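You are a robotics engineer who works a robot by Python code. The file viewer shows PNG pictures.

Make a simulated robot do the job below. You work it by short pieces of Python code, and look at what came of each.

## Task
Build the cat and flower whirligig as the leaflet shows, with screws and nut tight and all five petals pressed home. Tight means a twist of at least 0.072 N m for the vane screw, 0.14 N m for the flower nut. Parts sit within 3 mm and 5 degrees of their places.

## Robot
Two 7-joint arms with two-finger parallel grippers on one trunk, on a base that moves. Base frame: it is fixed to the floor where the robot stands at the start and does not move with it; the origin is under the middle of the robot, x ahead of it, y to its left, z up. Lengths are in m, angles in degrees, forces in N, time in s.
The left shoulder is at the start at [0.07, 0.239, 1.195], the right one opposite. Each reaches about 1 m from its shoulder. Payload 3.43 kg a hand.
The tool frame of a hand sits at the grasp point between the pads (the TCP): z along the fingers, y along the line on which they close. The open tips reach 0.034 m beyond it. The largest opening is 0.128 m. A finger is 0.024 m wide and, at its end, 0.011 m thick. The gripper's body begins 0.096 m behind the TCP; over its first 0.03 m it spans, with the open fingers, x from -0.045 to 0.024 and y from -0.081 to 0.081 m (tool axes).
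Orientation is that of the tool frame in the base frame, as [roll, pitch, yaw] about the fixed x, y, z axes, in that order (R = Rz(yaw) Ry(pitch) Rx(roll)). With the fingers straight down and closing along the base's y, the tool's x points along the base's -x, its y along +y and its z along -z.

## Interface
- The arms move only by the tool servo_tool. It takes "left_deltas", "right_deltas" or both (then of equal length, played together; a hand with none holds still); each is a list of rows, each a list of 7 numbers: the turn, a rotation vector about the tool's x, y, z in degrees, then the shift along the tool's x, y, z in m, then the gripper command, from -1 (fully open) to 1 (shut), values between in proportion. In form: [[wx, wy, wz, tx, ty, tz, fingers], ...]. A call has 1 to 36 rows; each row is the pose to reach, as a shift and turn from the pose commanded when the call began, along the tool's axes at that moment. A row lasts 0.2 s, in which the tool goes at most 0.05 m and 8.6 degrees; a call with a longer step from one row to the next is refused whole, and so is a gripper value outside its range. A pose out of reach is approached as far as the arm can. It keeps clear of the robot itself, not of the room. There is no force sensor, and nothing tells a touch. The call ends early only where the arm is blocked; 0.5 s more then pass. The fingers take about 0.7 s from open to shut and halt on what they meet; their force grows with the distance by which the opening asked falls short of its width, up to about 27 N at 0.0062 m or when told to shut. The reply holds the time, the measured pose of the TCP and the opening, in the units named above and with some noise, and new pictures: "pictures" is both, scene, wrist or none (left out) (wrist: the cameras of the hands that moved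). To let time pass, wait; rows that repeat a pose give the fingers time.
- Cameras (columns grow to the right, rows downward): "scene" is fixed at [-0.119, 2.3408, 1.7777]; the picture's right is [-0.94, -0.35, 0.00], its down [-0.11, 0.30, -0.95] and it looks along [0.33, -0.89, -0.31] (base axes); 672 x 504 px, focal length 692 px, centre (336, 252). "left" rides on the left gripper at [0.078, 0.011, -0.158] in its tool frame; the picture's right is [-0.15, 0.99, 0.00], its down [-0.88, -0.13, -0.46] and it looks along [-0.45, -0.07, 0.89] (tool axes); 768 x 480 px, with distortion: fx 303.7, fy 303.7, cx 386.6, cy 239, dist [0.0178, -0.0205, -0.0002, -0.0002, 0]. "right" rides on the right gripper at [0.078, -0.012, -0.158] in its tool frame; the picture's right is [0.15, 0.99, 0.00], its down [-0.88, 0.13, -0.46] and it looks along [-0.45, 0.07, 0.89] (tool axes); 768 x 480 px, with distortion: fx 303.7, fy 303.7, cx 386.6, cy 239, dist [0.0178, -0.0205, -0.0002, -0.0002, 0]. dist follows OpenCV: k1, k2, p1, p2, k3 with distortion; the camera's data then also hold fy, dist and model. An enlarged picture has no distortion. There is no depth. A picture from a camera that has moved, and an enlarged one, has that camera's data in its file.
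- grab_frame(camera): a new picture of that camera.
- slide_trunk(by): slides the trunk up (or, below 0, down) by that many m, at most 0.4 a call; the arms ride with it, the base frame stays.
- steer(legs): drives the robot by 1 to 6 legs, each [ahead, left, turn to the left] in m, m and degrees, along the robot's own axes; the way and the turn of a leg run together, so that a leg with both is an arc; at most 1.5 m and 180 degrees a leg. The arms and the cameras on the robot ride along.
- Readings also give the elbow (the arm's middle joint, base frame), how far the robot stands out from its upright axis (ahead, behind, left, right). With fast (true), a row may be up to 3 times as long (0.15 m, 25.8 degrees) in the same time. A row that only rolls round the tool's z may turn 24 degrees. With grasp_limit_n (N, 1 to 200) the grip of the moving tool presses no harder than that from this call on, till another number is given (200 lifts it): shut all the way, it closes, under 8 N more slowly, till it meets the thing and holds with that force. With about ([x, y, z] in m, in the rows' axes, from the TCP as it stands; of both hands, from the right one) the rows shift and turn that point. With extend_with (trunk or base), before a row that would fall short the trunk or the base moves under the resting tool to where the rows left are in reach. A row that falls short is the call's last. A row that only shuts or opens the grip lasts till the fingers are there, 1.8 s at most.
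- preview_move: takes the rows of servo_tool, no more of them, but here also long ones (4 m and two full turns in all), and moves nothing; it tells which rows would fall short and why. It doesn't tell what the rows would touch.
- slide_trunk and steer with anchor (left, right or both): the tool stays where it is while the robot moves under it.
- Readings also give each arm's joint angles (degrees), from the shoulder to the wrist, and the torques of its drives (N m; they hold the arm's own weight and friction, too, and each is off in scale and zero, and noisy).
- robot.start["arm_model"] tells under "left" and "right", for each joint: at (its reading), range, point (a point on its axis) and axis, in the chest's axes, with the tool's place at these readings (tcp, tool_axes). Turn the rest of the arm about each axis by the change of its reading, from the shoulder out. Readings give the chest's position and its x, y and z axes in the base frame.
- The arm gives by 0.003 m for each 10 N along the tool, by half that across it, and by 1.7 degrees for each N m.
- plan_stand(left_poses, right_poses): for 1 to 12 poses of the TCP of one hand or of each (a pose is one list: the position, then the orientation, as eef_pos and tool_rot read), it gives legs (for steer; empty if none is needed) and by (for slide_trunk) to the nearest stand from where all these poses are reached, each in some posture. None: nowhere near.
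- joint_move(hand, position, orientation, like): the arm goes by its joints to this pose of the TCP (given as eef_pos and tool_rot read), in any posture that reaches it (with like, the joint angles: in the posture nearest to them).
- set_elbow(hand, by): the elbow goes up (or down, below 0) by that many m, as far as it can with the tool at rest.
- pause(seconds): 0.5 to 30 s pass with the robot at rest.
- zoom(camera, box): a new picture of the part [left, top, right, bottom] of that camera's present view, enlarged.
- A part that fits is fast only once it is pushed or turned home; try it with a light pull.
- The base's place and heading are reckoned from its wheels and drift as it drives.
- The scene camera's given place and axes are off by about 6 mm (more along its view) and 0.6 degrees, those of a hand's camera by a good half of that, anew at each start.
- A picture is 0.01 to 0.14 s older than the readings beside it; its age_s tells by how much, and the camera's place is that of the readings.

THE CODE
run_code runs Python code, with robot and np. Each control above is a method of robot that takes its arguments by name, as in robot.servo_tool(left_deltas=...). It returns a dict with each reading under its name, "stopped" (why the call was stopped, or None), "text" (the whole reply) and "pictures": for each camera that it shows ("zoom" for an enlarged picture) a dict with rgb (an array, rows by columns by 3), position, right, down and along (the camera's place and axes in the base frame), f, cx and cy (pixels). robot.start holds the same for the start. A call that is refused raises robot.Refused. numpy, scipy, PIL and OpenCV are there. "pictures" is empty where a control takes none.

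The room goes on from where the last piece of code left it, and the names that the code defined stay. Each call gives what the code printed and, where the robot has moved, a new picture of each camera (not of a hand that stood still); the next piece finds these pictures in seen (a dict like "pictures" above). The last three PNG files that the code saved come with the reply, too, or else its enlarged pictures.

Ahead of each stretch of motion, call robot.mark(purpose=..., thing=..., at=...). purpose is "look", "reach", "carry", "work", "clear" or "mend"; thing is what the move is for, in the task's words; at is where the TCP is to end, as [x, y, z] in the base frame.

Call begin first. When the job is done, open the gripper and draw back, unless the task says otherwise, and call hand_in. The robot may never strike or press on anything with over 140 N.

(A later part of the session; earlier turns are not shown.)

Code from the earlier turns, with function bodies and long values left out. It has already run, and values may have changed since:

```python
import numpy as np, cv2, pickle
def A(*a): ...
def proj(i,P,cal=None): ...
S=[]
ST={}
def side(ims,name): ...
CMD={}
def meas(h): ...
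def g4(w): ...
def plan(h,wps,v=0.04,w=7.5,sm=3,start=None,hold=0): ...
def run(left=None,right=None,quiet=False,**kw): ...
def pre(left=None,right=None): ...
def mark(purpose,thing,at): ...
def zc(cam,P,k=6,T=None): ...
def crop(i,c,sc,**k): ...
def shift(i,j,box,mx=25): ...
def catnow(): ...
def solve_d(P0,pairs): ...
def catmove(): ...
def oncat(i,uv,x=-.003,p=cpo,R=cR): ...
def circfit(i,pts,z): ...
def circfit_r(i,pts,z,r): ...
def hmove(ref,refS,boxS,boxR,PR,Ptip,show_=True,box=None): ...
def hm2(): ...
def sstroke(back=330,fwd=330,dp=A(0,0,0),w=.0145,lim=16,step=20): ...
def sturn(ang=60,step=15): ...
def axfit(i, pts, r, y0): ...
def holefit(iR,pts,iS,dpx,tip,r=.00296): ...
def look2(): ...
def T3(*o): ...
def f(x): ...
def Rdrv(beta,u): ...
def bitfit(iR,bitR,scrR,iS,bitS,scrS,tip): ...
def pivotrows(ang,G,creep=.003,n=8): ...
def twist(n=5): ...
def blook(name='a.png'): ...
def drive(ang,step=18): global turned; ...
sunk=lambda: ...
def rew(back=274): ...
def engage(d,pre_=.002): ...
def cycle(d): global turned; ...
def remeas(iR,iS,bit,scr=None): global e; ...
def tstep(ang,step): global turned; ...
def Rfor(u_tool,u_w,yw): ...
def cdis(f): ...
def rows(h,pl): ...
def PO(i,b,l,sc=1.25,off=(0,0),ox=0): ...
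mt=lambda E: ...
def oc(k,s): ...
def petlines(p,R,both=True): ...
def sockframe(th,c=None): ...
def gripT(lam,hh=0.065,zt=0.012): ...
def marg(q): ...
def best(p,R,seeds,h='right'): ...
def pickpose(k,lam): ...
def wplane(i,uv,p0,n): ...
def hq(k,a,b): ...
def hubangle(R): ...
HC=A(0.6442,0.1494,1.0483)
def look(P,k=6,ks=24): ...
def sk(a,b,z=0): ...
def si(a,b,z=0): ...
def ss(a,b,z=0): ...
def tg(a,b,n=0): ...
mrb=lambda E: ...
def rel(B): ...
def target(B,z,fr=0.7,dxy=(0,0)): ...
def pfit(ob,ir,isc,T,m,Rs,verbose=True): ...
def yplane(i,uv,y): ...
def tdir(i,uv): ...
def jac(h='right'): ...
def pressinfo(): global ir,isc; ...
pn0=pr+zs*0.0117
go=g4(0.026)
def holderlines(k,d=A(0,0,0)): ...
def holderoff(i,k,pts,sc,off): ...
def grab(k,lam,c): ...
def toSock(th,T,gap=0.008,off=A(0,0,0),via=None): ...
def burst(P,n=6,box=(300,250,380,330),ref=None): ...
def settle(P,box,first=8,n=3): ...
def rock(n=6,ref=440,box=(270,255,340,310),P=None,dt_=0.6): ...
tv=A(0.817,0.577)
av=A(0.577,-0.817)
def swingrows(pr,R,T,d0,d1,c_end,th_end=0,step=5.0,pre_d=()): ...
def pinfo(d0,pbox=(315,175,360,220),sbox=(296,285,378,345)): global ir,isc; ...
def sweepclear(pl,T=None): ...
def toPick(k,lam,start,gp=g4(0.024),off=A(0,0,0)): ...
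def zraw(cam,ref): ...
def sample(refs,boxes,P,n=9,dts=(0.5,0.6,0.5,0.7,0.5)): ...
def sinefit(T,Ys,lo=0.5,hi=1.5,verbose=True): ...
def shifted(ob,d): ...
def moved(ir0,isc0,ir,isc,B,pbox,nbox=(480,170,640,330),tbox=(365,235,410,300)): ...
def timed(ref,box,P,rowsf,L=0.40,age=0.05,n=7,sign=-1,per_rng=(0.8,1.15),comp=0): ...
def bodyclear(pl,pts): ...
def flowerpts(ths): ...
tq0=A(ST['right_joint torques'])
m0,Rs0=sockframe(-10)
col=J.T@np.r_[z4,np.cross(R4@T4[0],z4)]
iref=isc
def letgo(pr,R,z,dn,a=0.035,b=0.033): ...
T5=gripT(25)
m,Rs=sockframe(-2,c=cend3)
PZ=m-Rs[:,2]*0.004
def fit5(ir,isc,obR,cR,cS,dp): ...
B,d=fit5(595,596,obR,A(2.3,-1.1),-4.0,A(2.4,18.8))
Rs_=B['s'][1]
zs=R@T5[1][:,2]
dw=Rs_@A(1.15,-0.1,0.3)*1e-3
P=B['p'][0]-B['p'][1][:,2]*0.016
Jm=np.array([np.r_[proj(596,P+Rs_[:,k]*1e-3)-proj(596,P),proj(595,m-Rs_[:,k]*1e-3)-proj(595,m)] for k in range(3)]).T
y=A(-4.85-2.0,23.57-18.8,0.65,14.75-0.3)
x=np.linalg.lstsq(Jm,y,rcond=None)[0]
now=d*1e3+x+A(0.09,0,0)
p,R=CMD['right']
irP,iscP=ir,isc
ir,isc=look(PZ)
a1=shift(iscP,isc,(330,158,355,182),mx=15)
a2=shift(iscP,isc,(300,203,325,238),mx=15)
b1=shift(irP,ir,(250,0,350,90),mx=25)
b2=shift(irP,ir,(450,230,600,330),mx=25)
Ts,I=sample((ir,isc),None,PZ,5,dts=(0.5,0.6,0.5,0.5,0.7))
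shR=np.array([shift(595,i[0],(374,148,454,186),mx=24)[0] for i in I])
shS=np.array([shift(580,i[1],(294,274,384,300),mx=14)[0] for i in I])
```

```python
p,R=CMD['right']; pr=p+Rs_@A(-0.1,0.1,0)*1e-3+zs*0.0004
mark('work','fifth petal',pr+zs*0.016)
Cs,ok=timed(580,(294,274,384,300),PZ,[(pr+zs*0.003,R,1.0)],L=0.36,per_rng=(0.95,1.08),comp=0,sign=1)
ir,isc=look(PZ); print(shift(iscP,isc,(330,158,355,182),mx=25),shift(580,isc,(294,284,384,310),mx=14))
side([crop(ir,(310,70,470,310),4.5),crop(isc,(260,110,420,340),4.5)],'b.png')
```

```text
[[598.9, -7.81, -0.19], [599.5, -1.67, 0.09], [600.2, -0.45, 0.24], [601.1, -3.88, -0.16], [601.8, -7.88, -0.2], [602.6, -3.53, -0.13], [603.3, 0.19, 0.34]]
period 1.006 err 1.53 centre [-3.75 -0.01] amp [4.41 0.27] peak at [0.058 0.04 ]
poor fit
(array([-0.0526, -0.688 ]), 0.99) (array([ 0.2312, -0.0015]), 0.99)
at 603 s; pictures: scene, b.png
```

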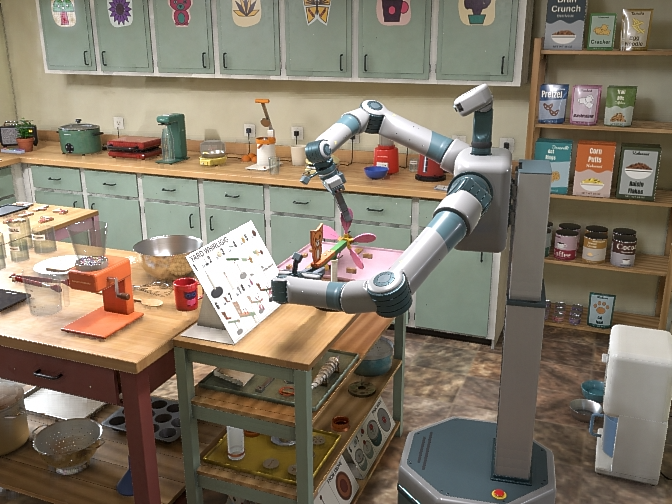

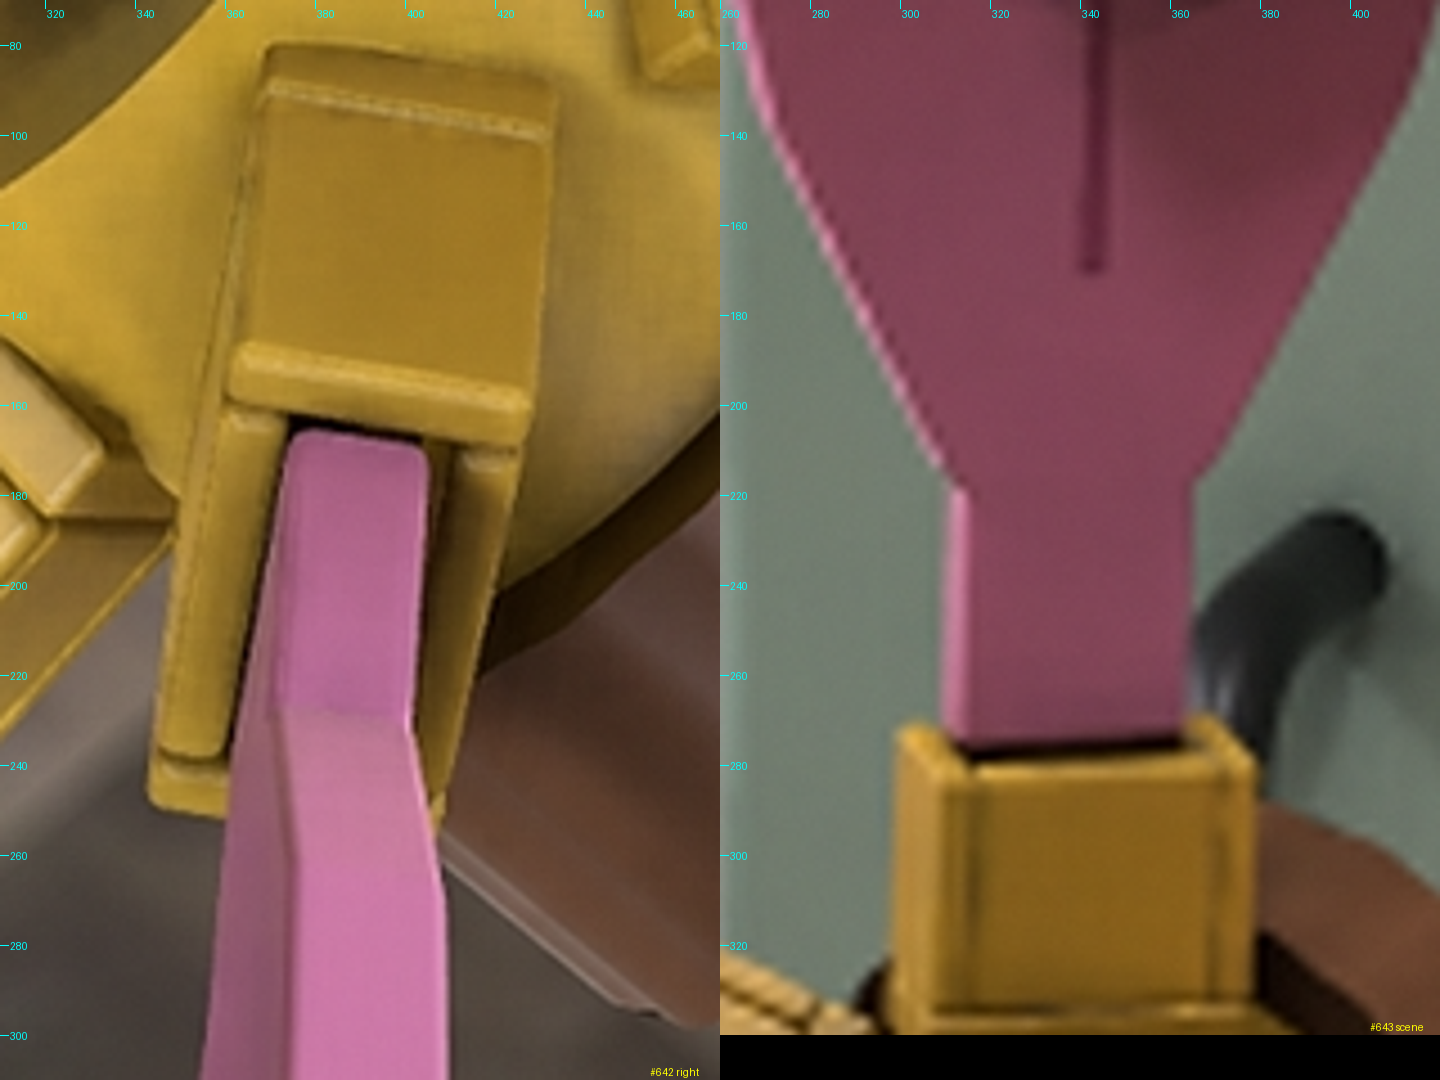

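```python
import inspect
def timed(ref,box,P,rowsf,L=0.40,age=0.05,n=7,sign=-1,per_rng=(0.8,1.15),comp=0):
    T=[];I=[]
    for k in range(n):
        r=robot.pause(seconds=(0.5,0.55,0.5,0.65)[k%4]); I.append(zc('scene',P,24)); T.append(r['t'])
    T=np.array(T); Y=np.array([shift(ref,i,box,mx=15)[0] for i in I]); print(np.round(np.c_[T,Y],2).tolist())
    e,per,C=sinefit(T,Y[:,[comp]],*per_rng); tm=T[-1]+np.arctan2(sign*C[2,0],sign*C[1,0])/(2*np.pi)*per
    if e>1.2 or np.hypot(C[1,0],C[2,0])<0.3: print('poor fit'); return C,False
    tp=tm-age-L; t=robot.pause(seconds=0.5)['t']; ov=0.1
    for tries in range(6):
        err=(t-tp+per/2)%per-per/2
        if abs(err)<0.07: break
        x=(tp-t-ov)%per
        if x<0.5: x+=per
        t2=robot.pause(seconds=float(x))['t']; ov=0.5*ov+0.5*(t2-t-x); t=t2
    else: print('no slot'); return C,False
    run(None,rowsf,quiet=True); print('fired at',t,'err',round(err,2),'overhead',round(ov,2)); return C,True
p,R=CMD['right']
mark('work','fifth petal',pr+zs*0.012)
C,ok=timed(580,(294,274,384,300),PZ,[(pr+zs*0.003,R,1.0)],L=0.36,per_rng=(0.95,1.08),comp=0,sign=1)
ir,isc=look(PZ); print(ir,isc,ok,meas('right')[0])
side([crop(ir,(310,70,470,310),4.5), crop(isc,(260,110,420,340),4.5)],'a.png')
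```

```text
[[604.0, -7.57, -0.24], [604.6, -1.27, 0.1], [605.3, -0.72, 0.17], [606.2, -4.25, -0.15], [606.9, -7.72, -0.23], [607.6, -1.63, 0.07], [608.4, -0.41, 0.22]]
period 1.004 err 0.11 centre [-3.85] amp [4.08] peak at [0.059]
fired at 610.1 err 0.04 overhead 0.12
651 652 True [0.6463 0.1507 1.1533]
at 611 s; pictures: scene, a.png
```

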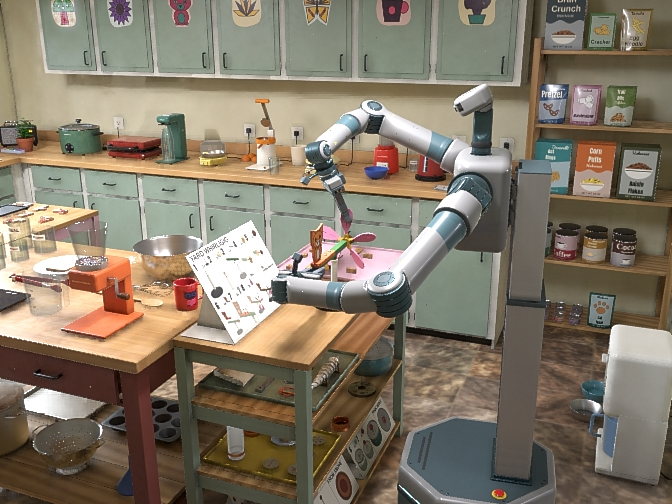

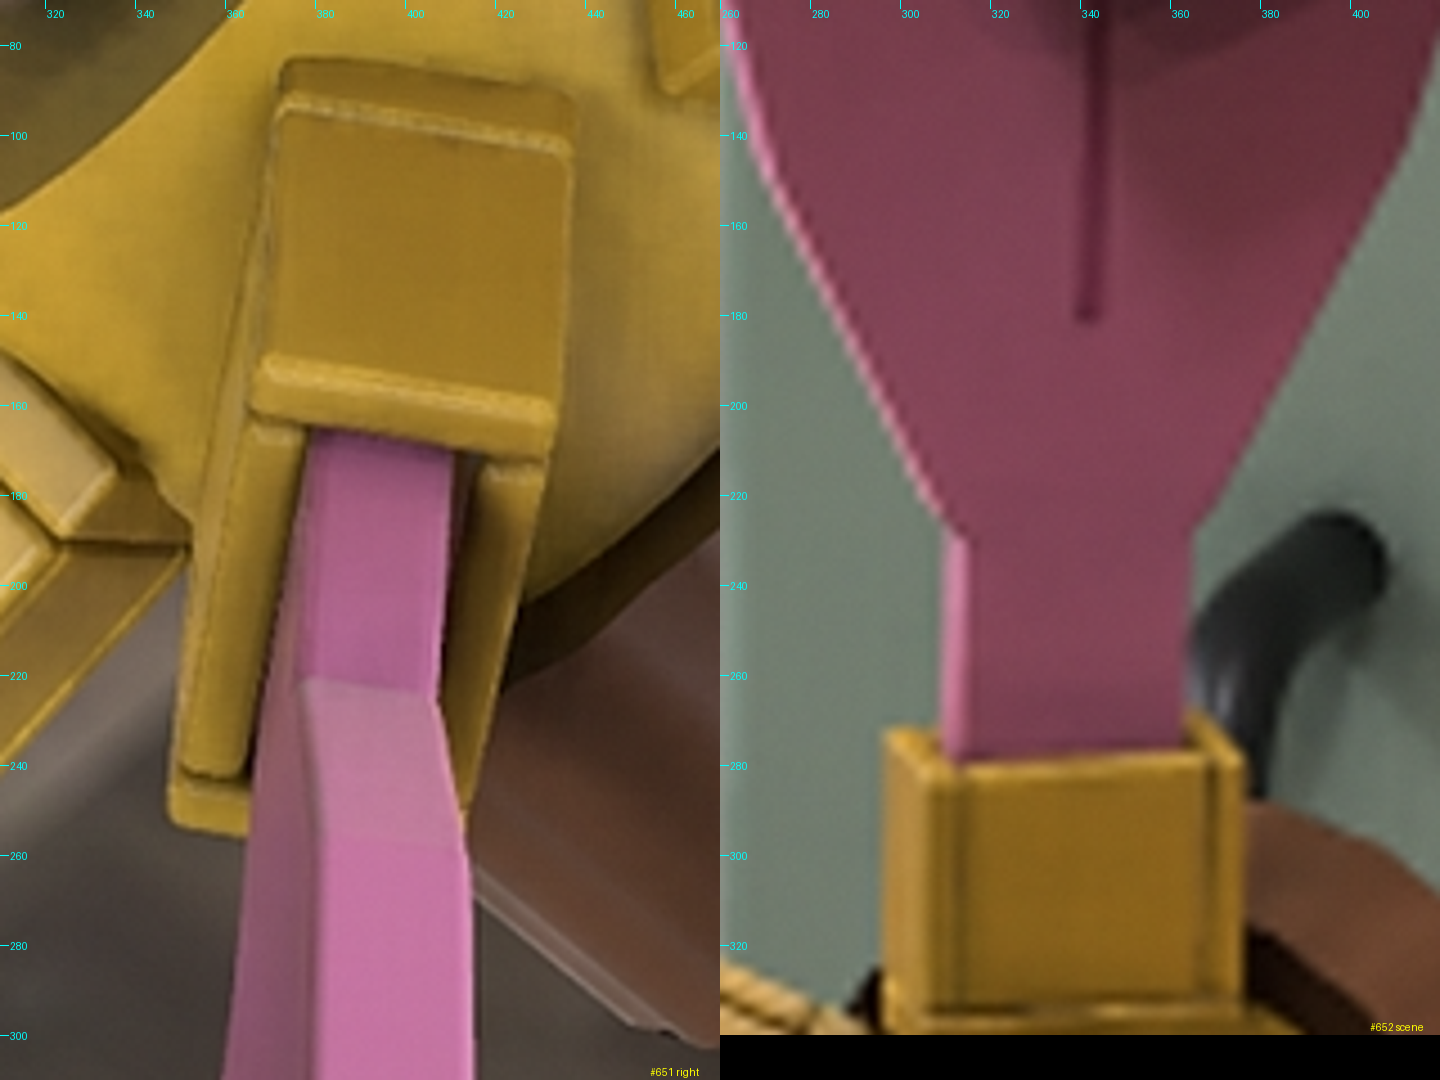

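```python
print(col, tq0, iref, m0, Rs0[:,2], m, Rs[:,2])
print(shift(580,652,(294,290,384,335),mx=15))
print(S[652]['f'])
```

```text
[-0.381  -0.0246 -0.2629  0.0143 -0.1179 -0.1018  0.    ] [[28.64  2.48  7.59 -2.37  0.38  0.89 -0.05]] 570 [0.6392 0.1495 1.0767] [ 0.1737 -0.0025 -0.9848] [0.6438 0.1483 1.0789] [ 0.0349 -0.0029 -0.9994]
(array([-1.528 , -0.5033]), 0.95)
11077.8
at 611 s; pictures: none, as the robot has not moved
```

```python
iref=652; m0=m.copy(); Rs0=Rs.copy()
col=jac()[:3].T@zs; tq0=A(ST['right_joint torques']).copy(); print(col)
mark('work','fifth petal',pr+zs*0.0175)
pl=[(pr+zs*d,R,1.0) for d in (0.005,0.0075,0.010,0.012,0.014,0.016,0.0175,0.0175)]
run(None,pl,quiet=True)
print(meas('right')[0], (meas('right')[0]-pr)@zs)
pinfo(2.0,pbox=(315,150,365,195),sbox=(296,285,378,335))
side([crop(ir,(310,70,470,310),4.5), crop(isc,(260,110,420,340),4.5)],'a.png')
```

```text
[-0.4267 -0.0834 -0.2712  0.0891 -0.0685 -0.0709  0.    ]
[0.647  0.1508 1.1422] 0.013688718897204915
653 654 hub (array([0.2049, 5.3018]), 0.96) petal (array([ 0.6064, 40.    ]), 0.89) depth 10.13
F 11.1
at 612 s; pictures: scene, right, a.png
```

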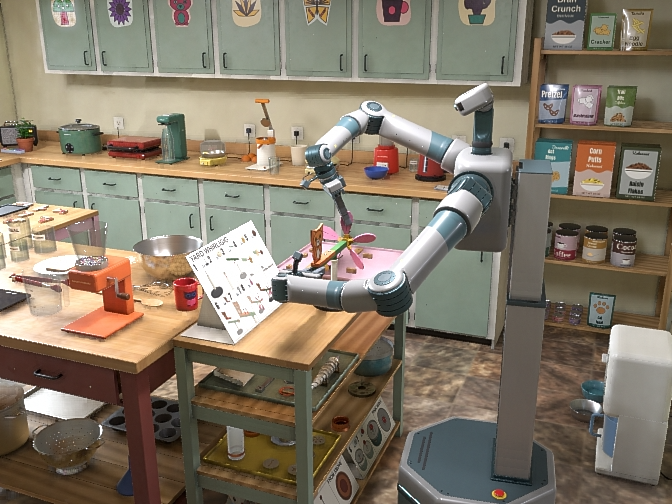

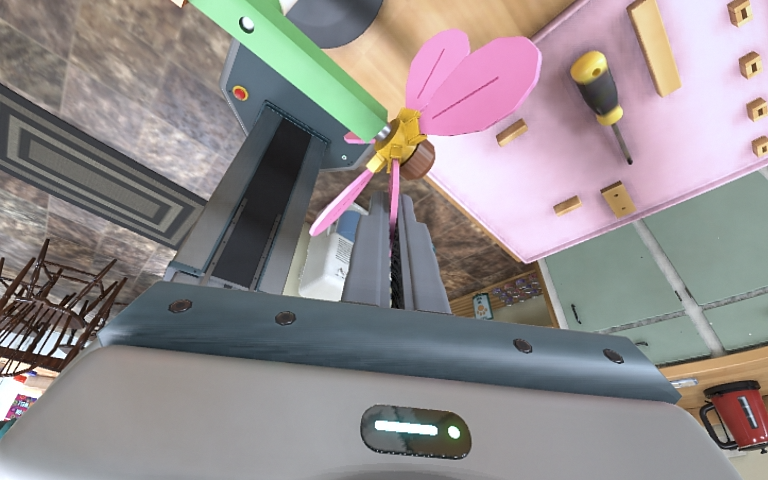

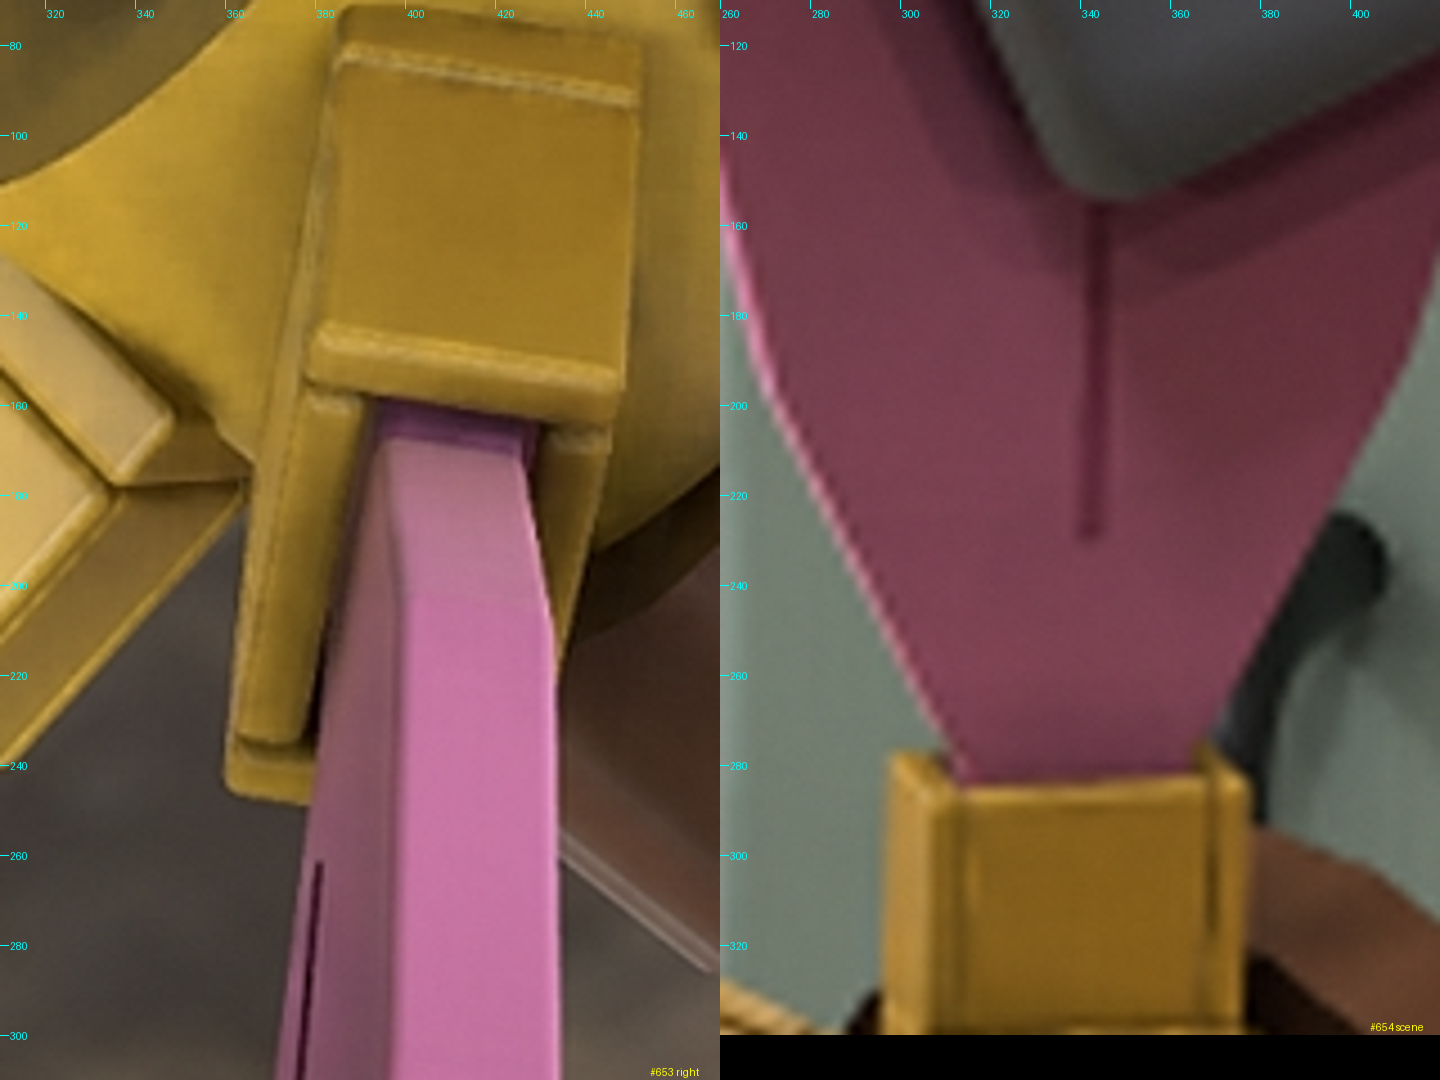

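```python
print(shift(652,654,(325,150,360,195),mx=60), shift(652,654,(296,285,378,335),mx=20))
side([crop(653,(330,110,470,260),3.4), crop(506,(330,110,470,260),3.4), crop(462,(330,110,470,260),3.4)],'a.png')
side([crop(654,(270,190,410,340),3.4), crop(507,(270,190,410,340),3.4), crop(463,(270,190,410,340),3.4)],'b.png')
```

```text
(array([ 0.2516, 48.3939]), 0.98) (array([0.2049, 5.3018]), 0.96)
at 612 s; pictures: a.png, b.png
```

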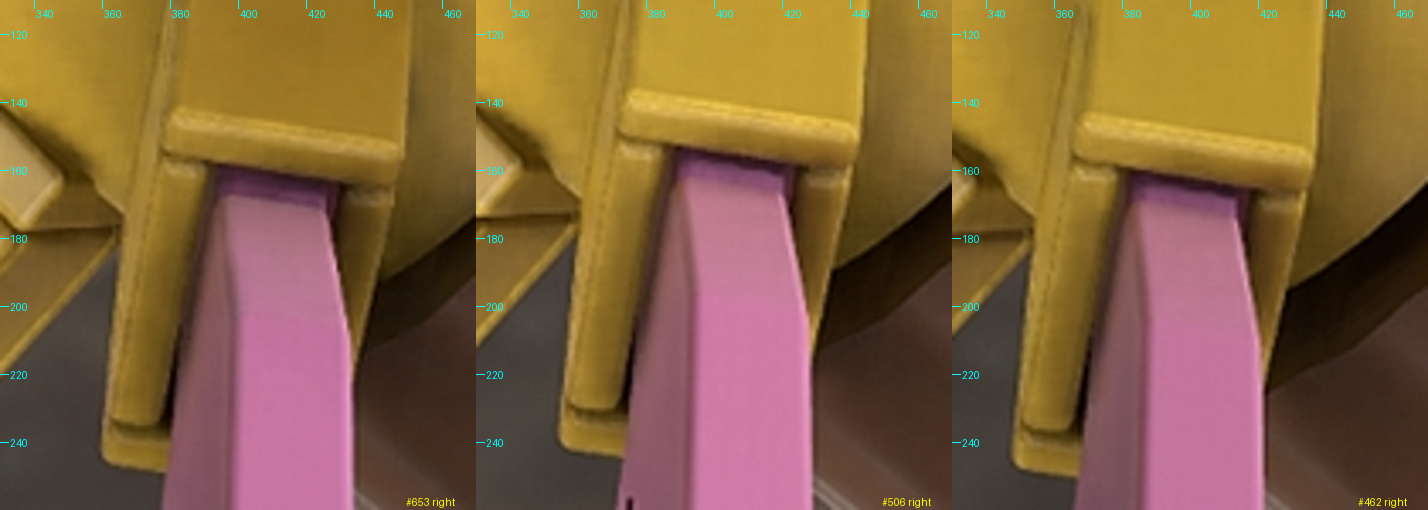

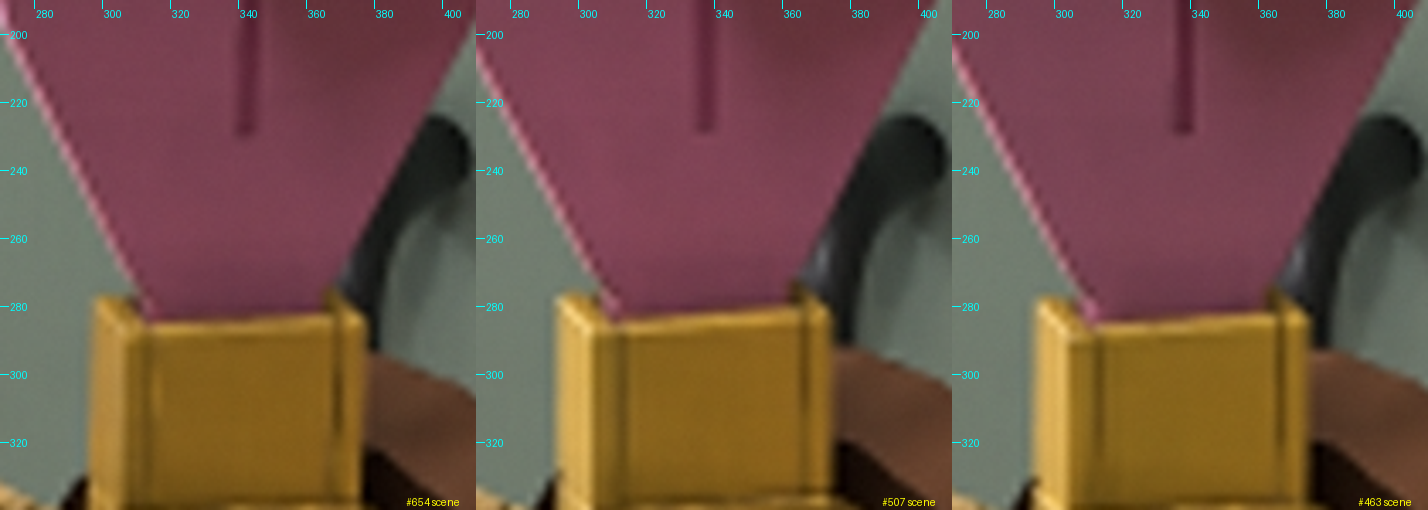

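```python
mark('work','fifth petal',pr+zs*0.0098)
pl=[(pr+zs*d,R,1.0) for d in (0.015,0.0125,0.011,0.0098,0.0098)]
run(None,pl,quiet=True)
print(meas('right')[0], (meas('right')[0]-pr)@zs)
ir,isc=look(m0-Rs0[:,2]*0.006)
a=shift(654,isc,(296,292,378,340),mx=25); b=shift(654,isc,(325,195,360,240),mx=30); print(ir,isc,a,b,(b[0][1]-a[0][1])/4.27)
dt=(A(ST['right_joint torques'])-tq0).ravel(); print('F',round(col@dt/(col@col),1))
side([crop(ir,(310,70,470,310),4.5), crop(isc,(260,110,420,340),4.5)],'a.png')
```

```text
[0.647  0.1505 1.1444] 0.01149094213122544
655 656 (array([ -0.1569, -10.5754]), 0.97) (array([ -0.5183, -11.0695]), 0.97) -0.11572177746536023
F -2.7
at 614 s; pictures: scene, a.png
```

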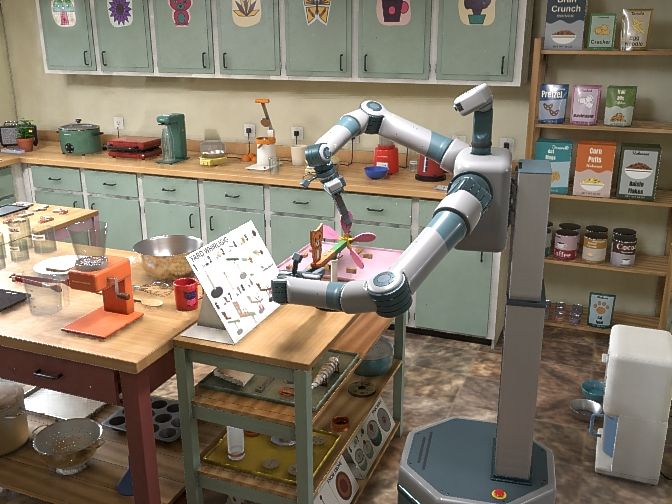

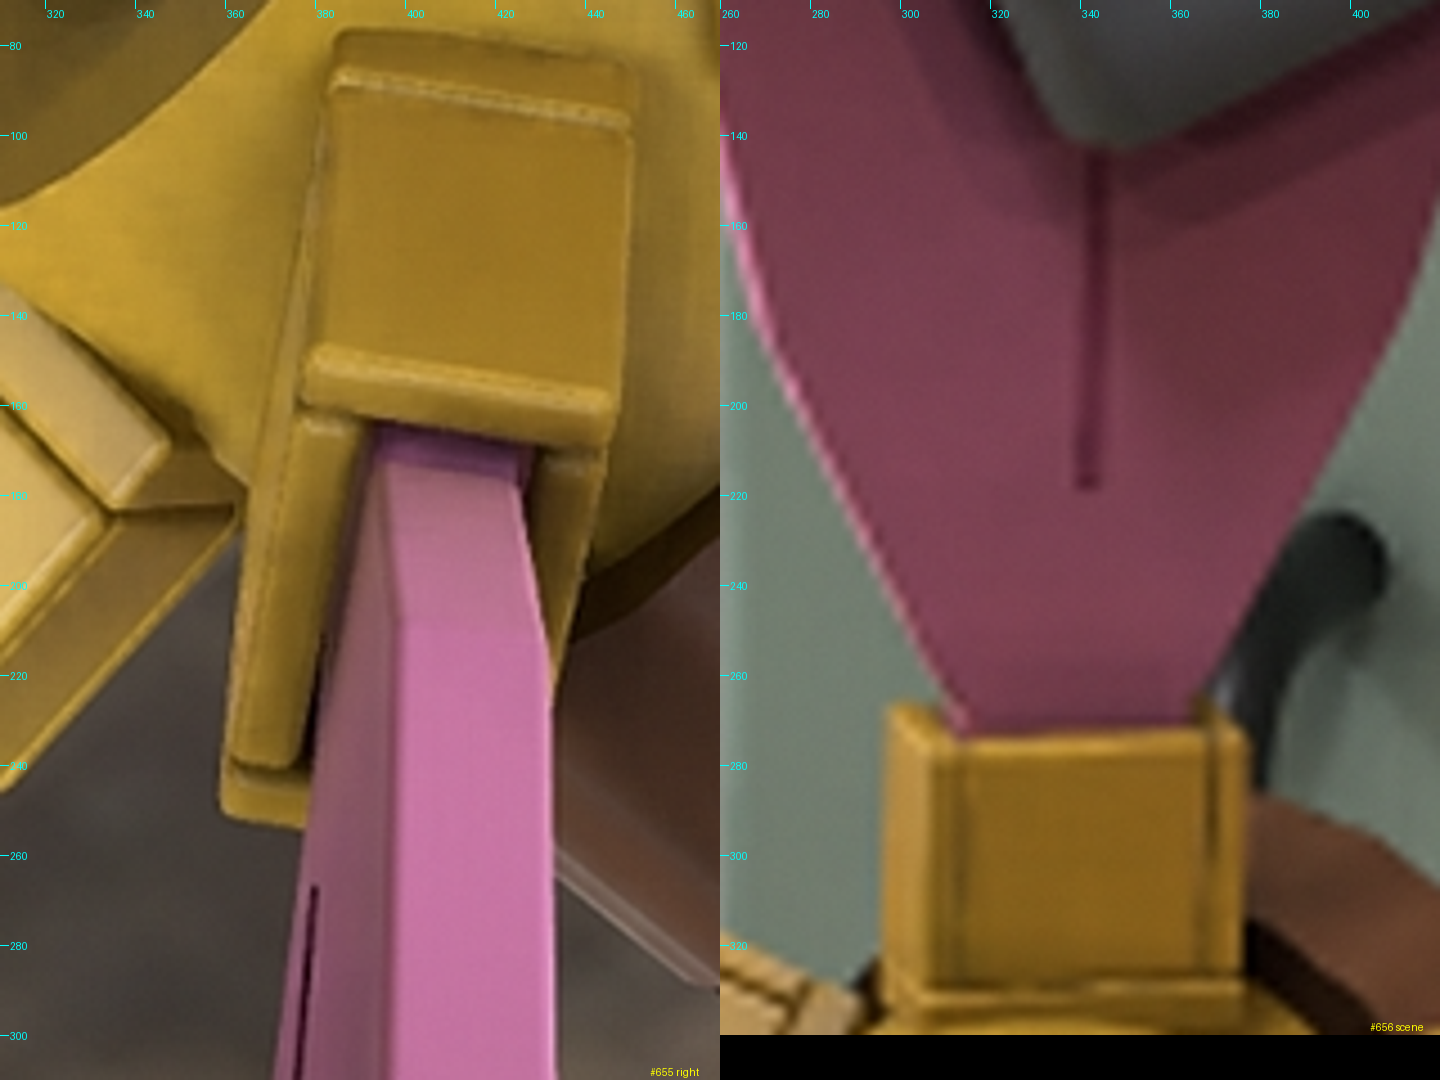

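```python
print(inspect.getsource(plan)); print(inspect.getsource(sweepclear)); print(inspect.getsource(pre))
print(R, CMD['left'], meas('left'))
pn0=pr+zs*0.0122; go=g4(0.026)
w1=pn0-R[:,2]*0.035-zs*0.030
w2=pn0-R[:,2]*0.10+A(-0.0,-0.07,0.05)
plR=[(pn0,R,1.0),(pn0,R,1.0),(pn0,R,go)]+plan('right',[dict(p=w1,R=R,g=go,v=0.05),dict(p=w2,R=R,g=g4(0.06),v=0.12)],start=(pn0,R,go))
print(len(plR),w1,w2)
for q in plR: print(np.round(q[0],4),round(q[2],2))
print(sweepclear(plR))
print(pre(None,plR))
```

```text
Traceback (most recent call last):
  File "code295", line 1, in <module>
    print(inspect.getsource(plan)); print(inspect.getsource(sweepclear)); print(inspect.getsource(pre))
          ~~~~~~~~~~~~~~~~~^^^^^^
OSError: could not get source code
at 614 s; pictures: none, as the robot has not moved
```

```python
print(R, CMD['left'], meas('left'))
pn0=pr+zs*0.0122; go=g4(0.026)
w1=pn0-R[:,2]*0.035-zs*0.030
w2=pn0-R[:,2]*0.10+A(-0.0,-0.07,0.05)
plR=[(pn0,R,1.0),(pn0,R,1.0),(pn0,R,go)]+plan('right',[dict(p=w1,R=R,g=go,v=0.05),dict(p=w2,R=R,g=g4(0.06),v=0.12)],start=(pn0,R,go))
print(len(plR),w1,w2)
for q in plR: print(np.round(q[0],4),round(q[2],2))
print(sweepclear(plR))
print(pre(None,plR))
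```

```text
[[ 0.7536  0.5781 -0.3129]
 [ 0.5231 -0.8156 -0.2471]
 [-0.3981  0.0226 -0.9171]] (array([0.6443, 0.4413, 1.0345]), array([[ 0.0036, -1.    ,  0.0009],
       [-0.1219, -0.0014, -0.9925],
       [ 0.9925,  0.0035, -0.1219]])) (array([0.6459, 0.4401, 1.0335]), array([[ 0.0082, -1.    , -0.0005],
       [-0.1199, -0.0005, -0.9928],
       [ 0.9928,  0.0082, -0.1199]]))
9 [0.6576 0.1591 1.2058] [0.679  0.1051 1.2854]
[0.6477 0.1504 1.1437] 1.0
[0.6477 0.1504 1.1437] 1.0
[0.6477 0.1504 1.1437] 0.59
[0.6486 0.1512 1.1494] 0.59
[0.6521 0.1516 1.1694] 0.57
[0.6607 0.14   1.209 ] 0.43
[0.6688 0.1277 1.2452] 0.29
[0.6754 0.1141 1.2722] 0.15
[0.679  0.1051 1.2854] 0.06
[-15, -15, -13, -14, -15, 10, 47, 74, 87]
None
9 rows: every row is in reach
None
at 614 s; pictures: scene
```

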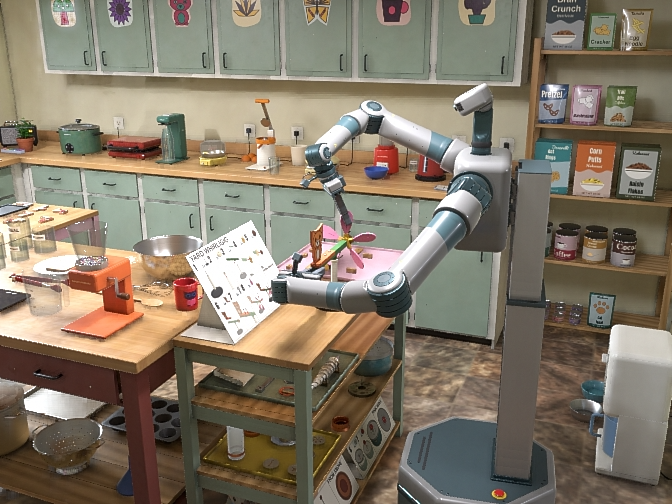

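```python
d1=(w1-pn0)/np.linalg.norm(w1-pn0)
plR=[(pn0,R,1.0),(pn0,R,1.0),(pn0,R,go)]+[(pn0+d1*s,R,go) for s in (0.005,0.016,0.033,0.054)]
plR+=[(A(0.6615,0.153,1.221),R,g4(0.032)),(A(0.667,0.140,1.245),R,g4(0.04)),(A(0.673,0.122,1.266),R,g4(0.05)),(A(0.677,0.108,1.280),R,g4(0.058)),(A(0.679,0.103,1.285),R,g4(0.06))]
sweepclear(plR)
mark('clear','fifth petal',plR[-1][0])
run(None,plR,quiet=True)
print(meas('right')[0])
i1=zc('scene',HC+A(0,0.1,0.0),6); i2=zc('right',HC,2.5); print(i1,i2)
side([crop(i1,(0,0,672,504),1.1),crop(i2,(64,0,704,480),1.1)],'a.png')
```

```text
[-15, -15, -13, -14, -15, -11, 0, 23, 46, 67, 81, 86]
[0.6774 0.1024 1.2866]
657 658
at 618 s; pictures: scene, right, a.png
```

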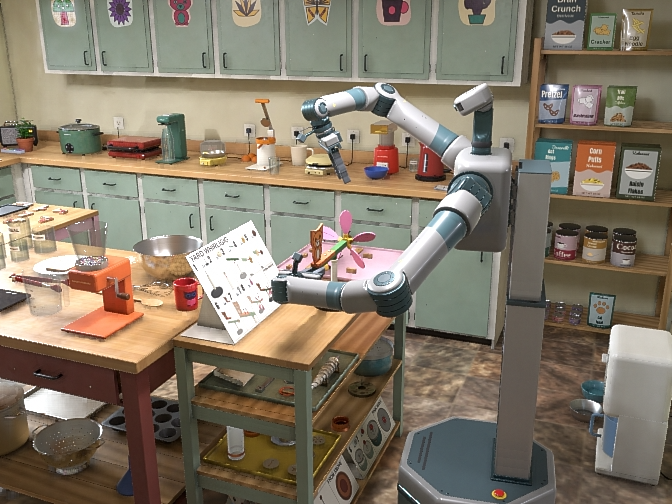

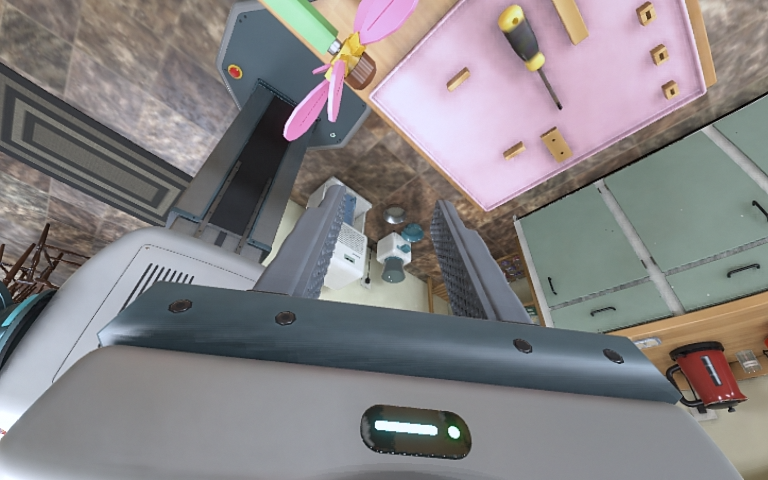

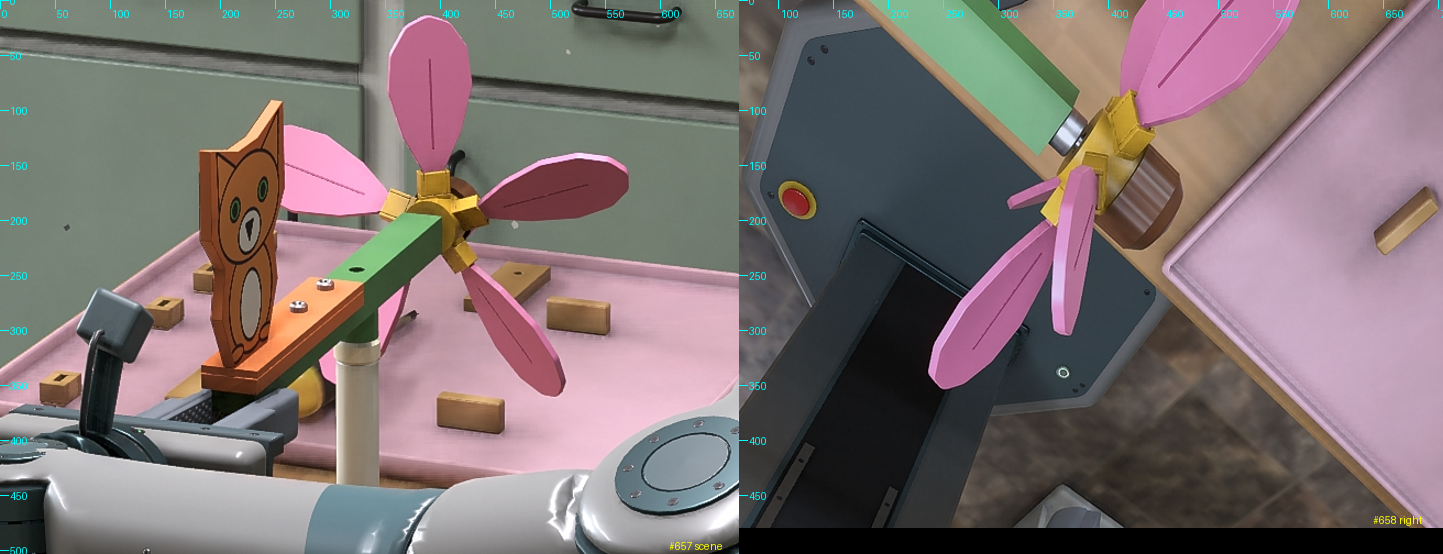

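```python
pL,RL=CMD['left']
iA=zc('scene',A(0.6448,0.2667,1.035),20); iB=zc('left',A(0.6448,0.43,1.045),1.6); print(iA,iB)
gL=g4(0.06)
plL=[(pL,RL,g4(0.024)),(pL,RL,g4(0.04)),(pL,RL,g4(0.055))]+[(pL+A(0,s,z),RL,gL) for s,z in ((0.005,0),(0.018,0),(0.038,0),(0.062,0.001),(0.088,0.005),(0.110,0.012),(0.124,0.018),(0.130,0.020))]
pre(plL,None)
print({k:v for k,v in ST.items() if 'left' in k})
side([crop(iA,(0,0,672,504),1.0),crop(iB,(0,0,768,480),1.0)],'a.png')
```

```text
659 660
11 rows: every row is in reach
{'left_eef_pos': [0.6458, 0.4401, 1.0339], 'left_tool_rot': [176.4, -83.0, -86.3], 'left_finger_gap': 0.0212, 'left_joint angles': [39.5, 60.4, -50.8, 89.2, 152.2, -73.4, 85.0], 'left_joint torques': [16.02, 11.04, 7.35, 3.08, 0.83, -0.06, 0.14], 'left_elbow': [0.3116, 0.7357, 1.1208], 'trunk travel left (down, up)': [-0.766, 0.174], "left joints allow a turn about the tool's z of": [290.0, -100.0]}
at 618 s; pictures: scene, a.png
```

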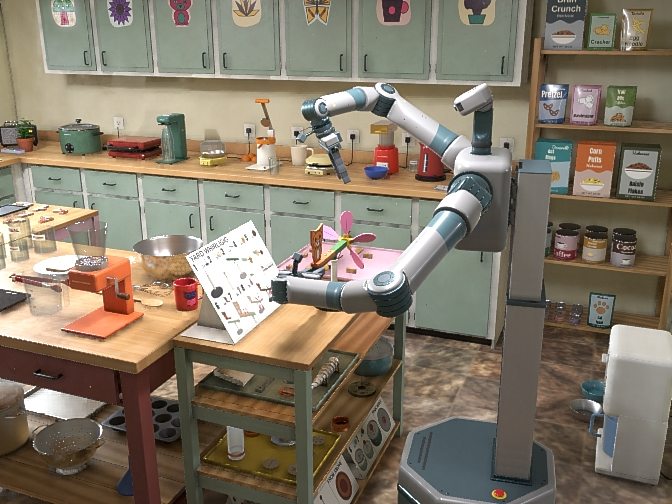

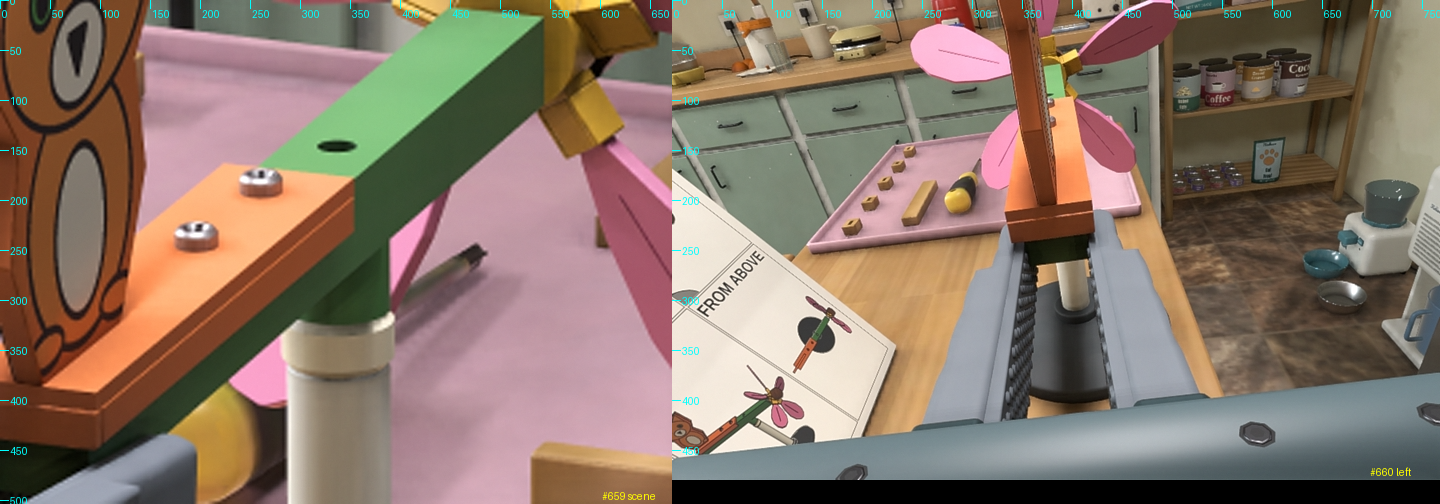

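```python
plL=[(pL,RL,g4(0.027)),(pL,RL,g4(0.04)),(pL+A(0,0.002,0),RL,g4(0.055))]+[(pL+A(0,s,z),RL,gL) for s,z in ((0.008,0),(0.021,0),(0.040,0),(0.063,0.001),(0.088,0.005),(0.110,0.012),(0.124,0.018),(0.130,0.020))]
mark('clear','beam',plL[-1][0])
run(plL,None,quiet=True)
print(meas('left')[0],ST['left_finger_gap'])
iC=zc('scene',A(0.6448,0.2667,1.035),20); iD=zc('scene',A(0.6448,0.2667,1.02),5); print(iC,iD)
side([crop(iC,(0,0,672,504),1.05),crop(iD,(0,0,672,504),1.05)],'a.png')
```

```text
[0.6446 0.5702 1.0534] 0.0602
661 662
at 622 s; pictures: scene, left, a.png
```

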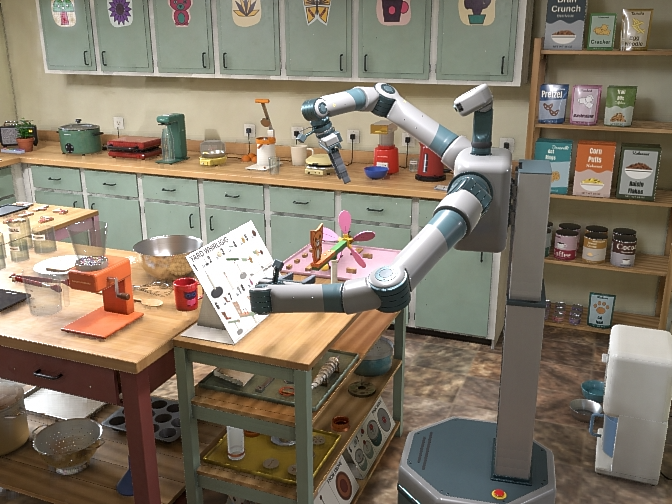

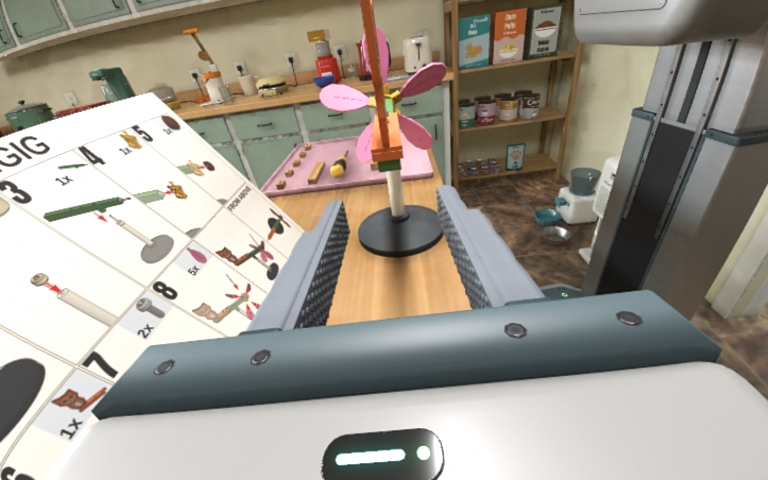

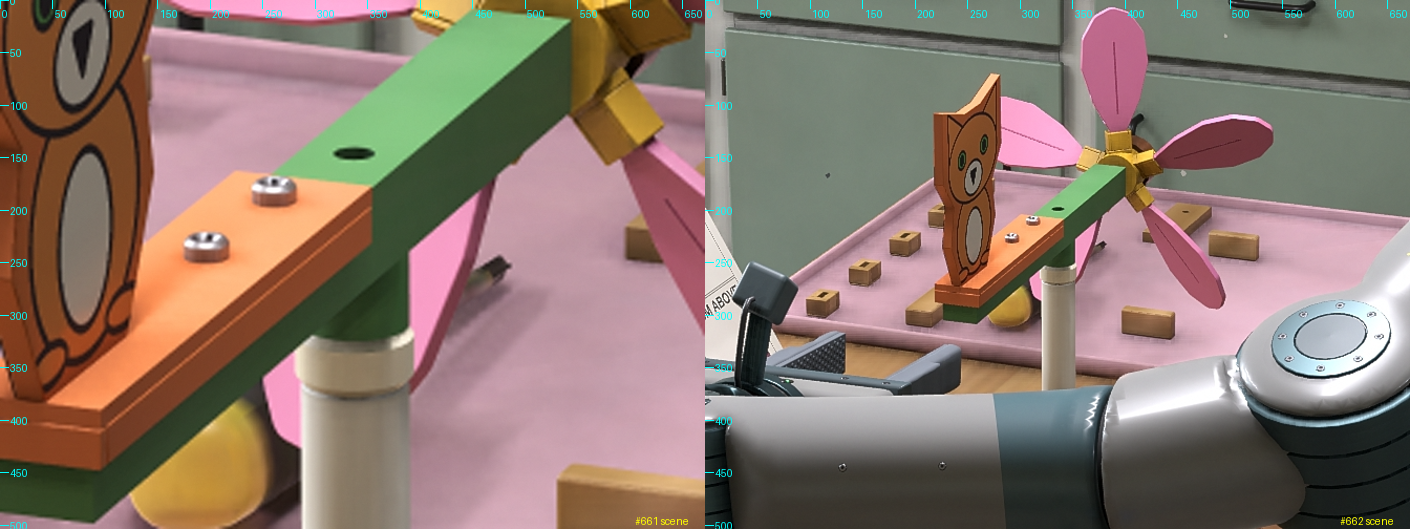

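```python
robot.pause(seconds=3)
iE=zc('scene',A(0.6448,0.2667,1.035),20); iF=zc('scene',HC,14); iG=zc('left',A(0.6448,0.25,1.02),3); iH=zc('scene',A(0.85,0.62,0.98),5.5)
print(shift(661,iE,(200,120,380,260),mx=30),shift(661,iE,(280,330,400,420),mx=30))
side([crop(iF,(0,0,672,504),1.05),crop(iG,(64,0,704,480),1.1)],'a.png')
side([crop(iH,(0,0,672,504),2)],'b.png')
```

```text
(array([-0.0027,  0.    ]), 1.0) (array([0.0025, 0.0079]), 1.0)
at 625 s; pictures: scene, a.png, b.png
```

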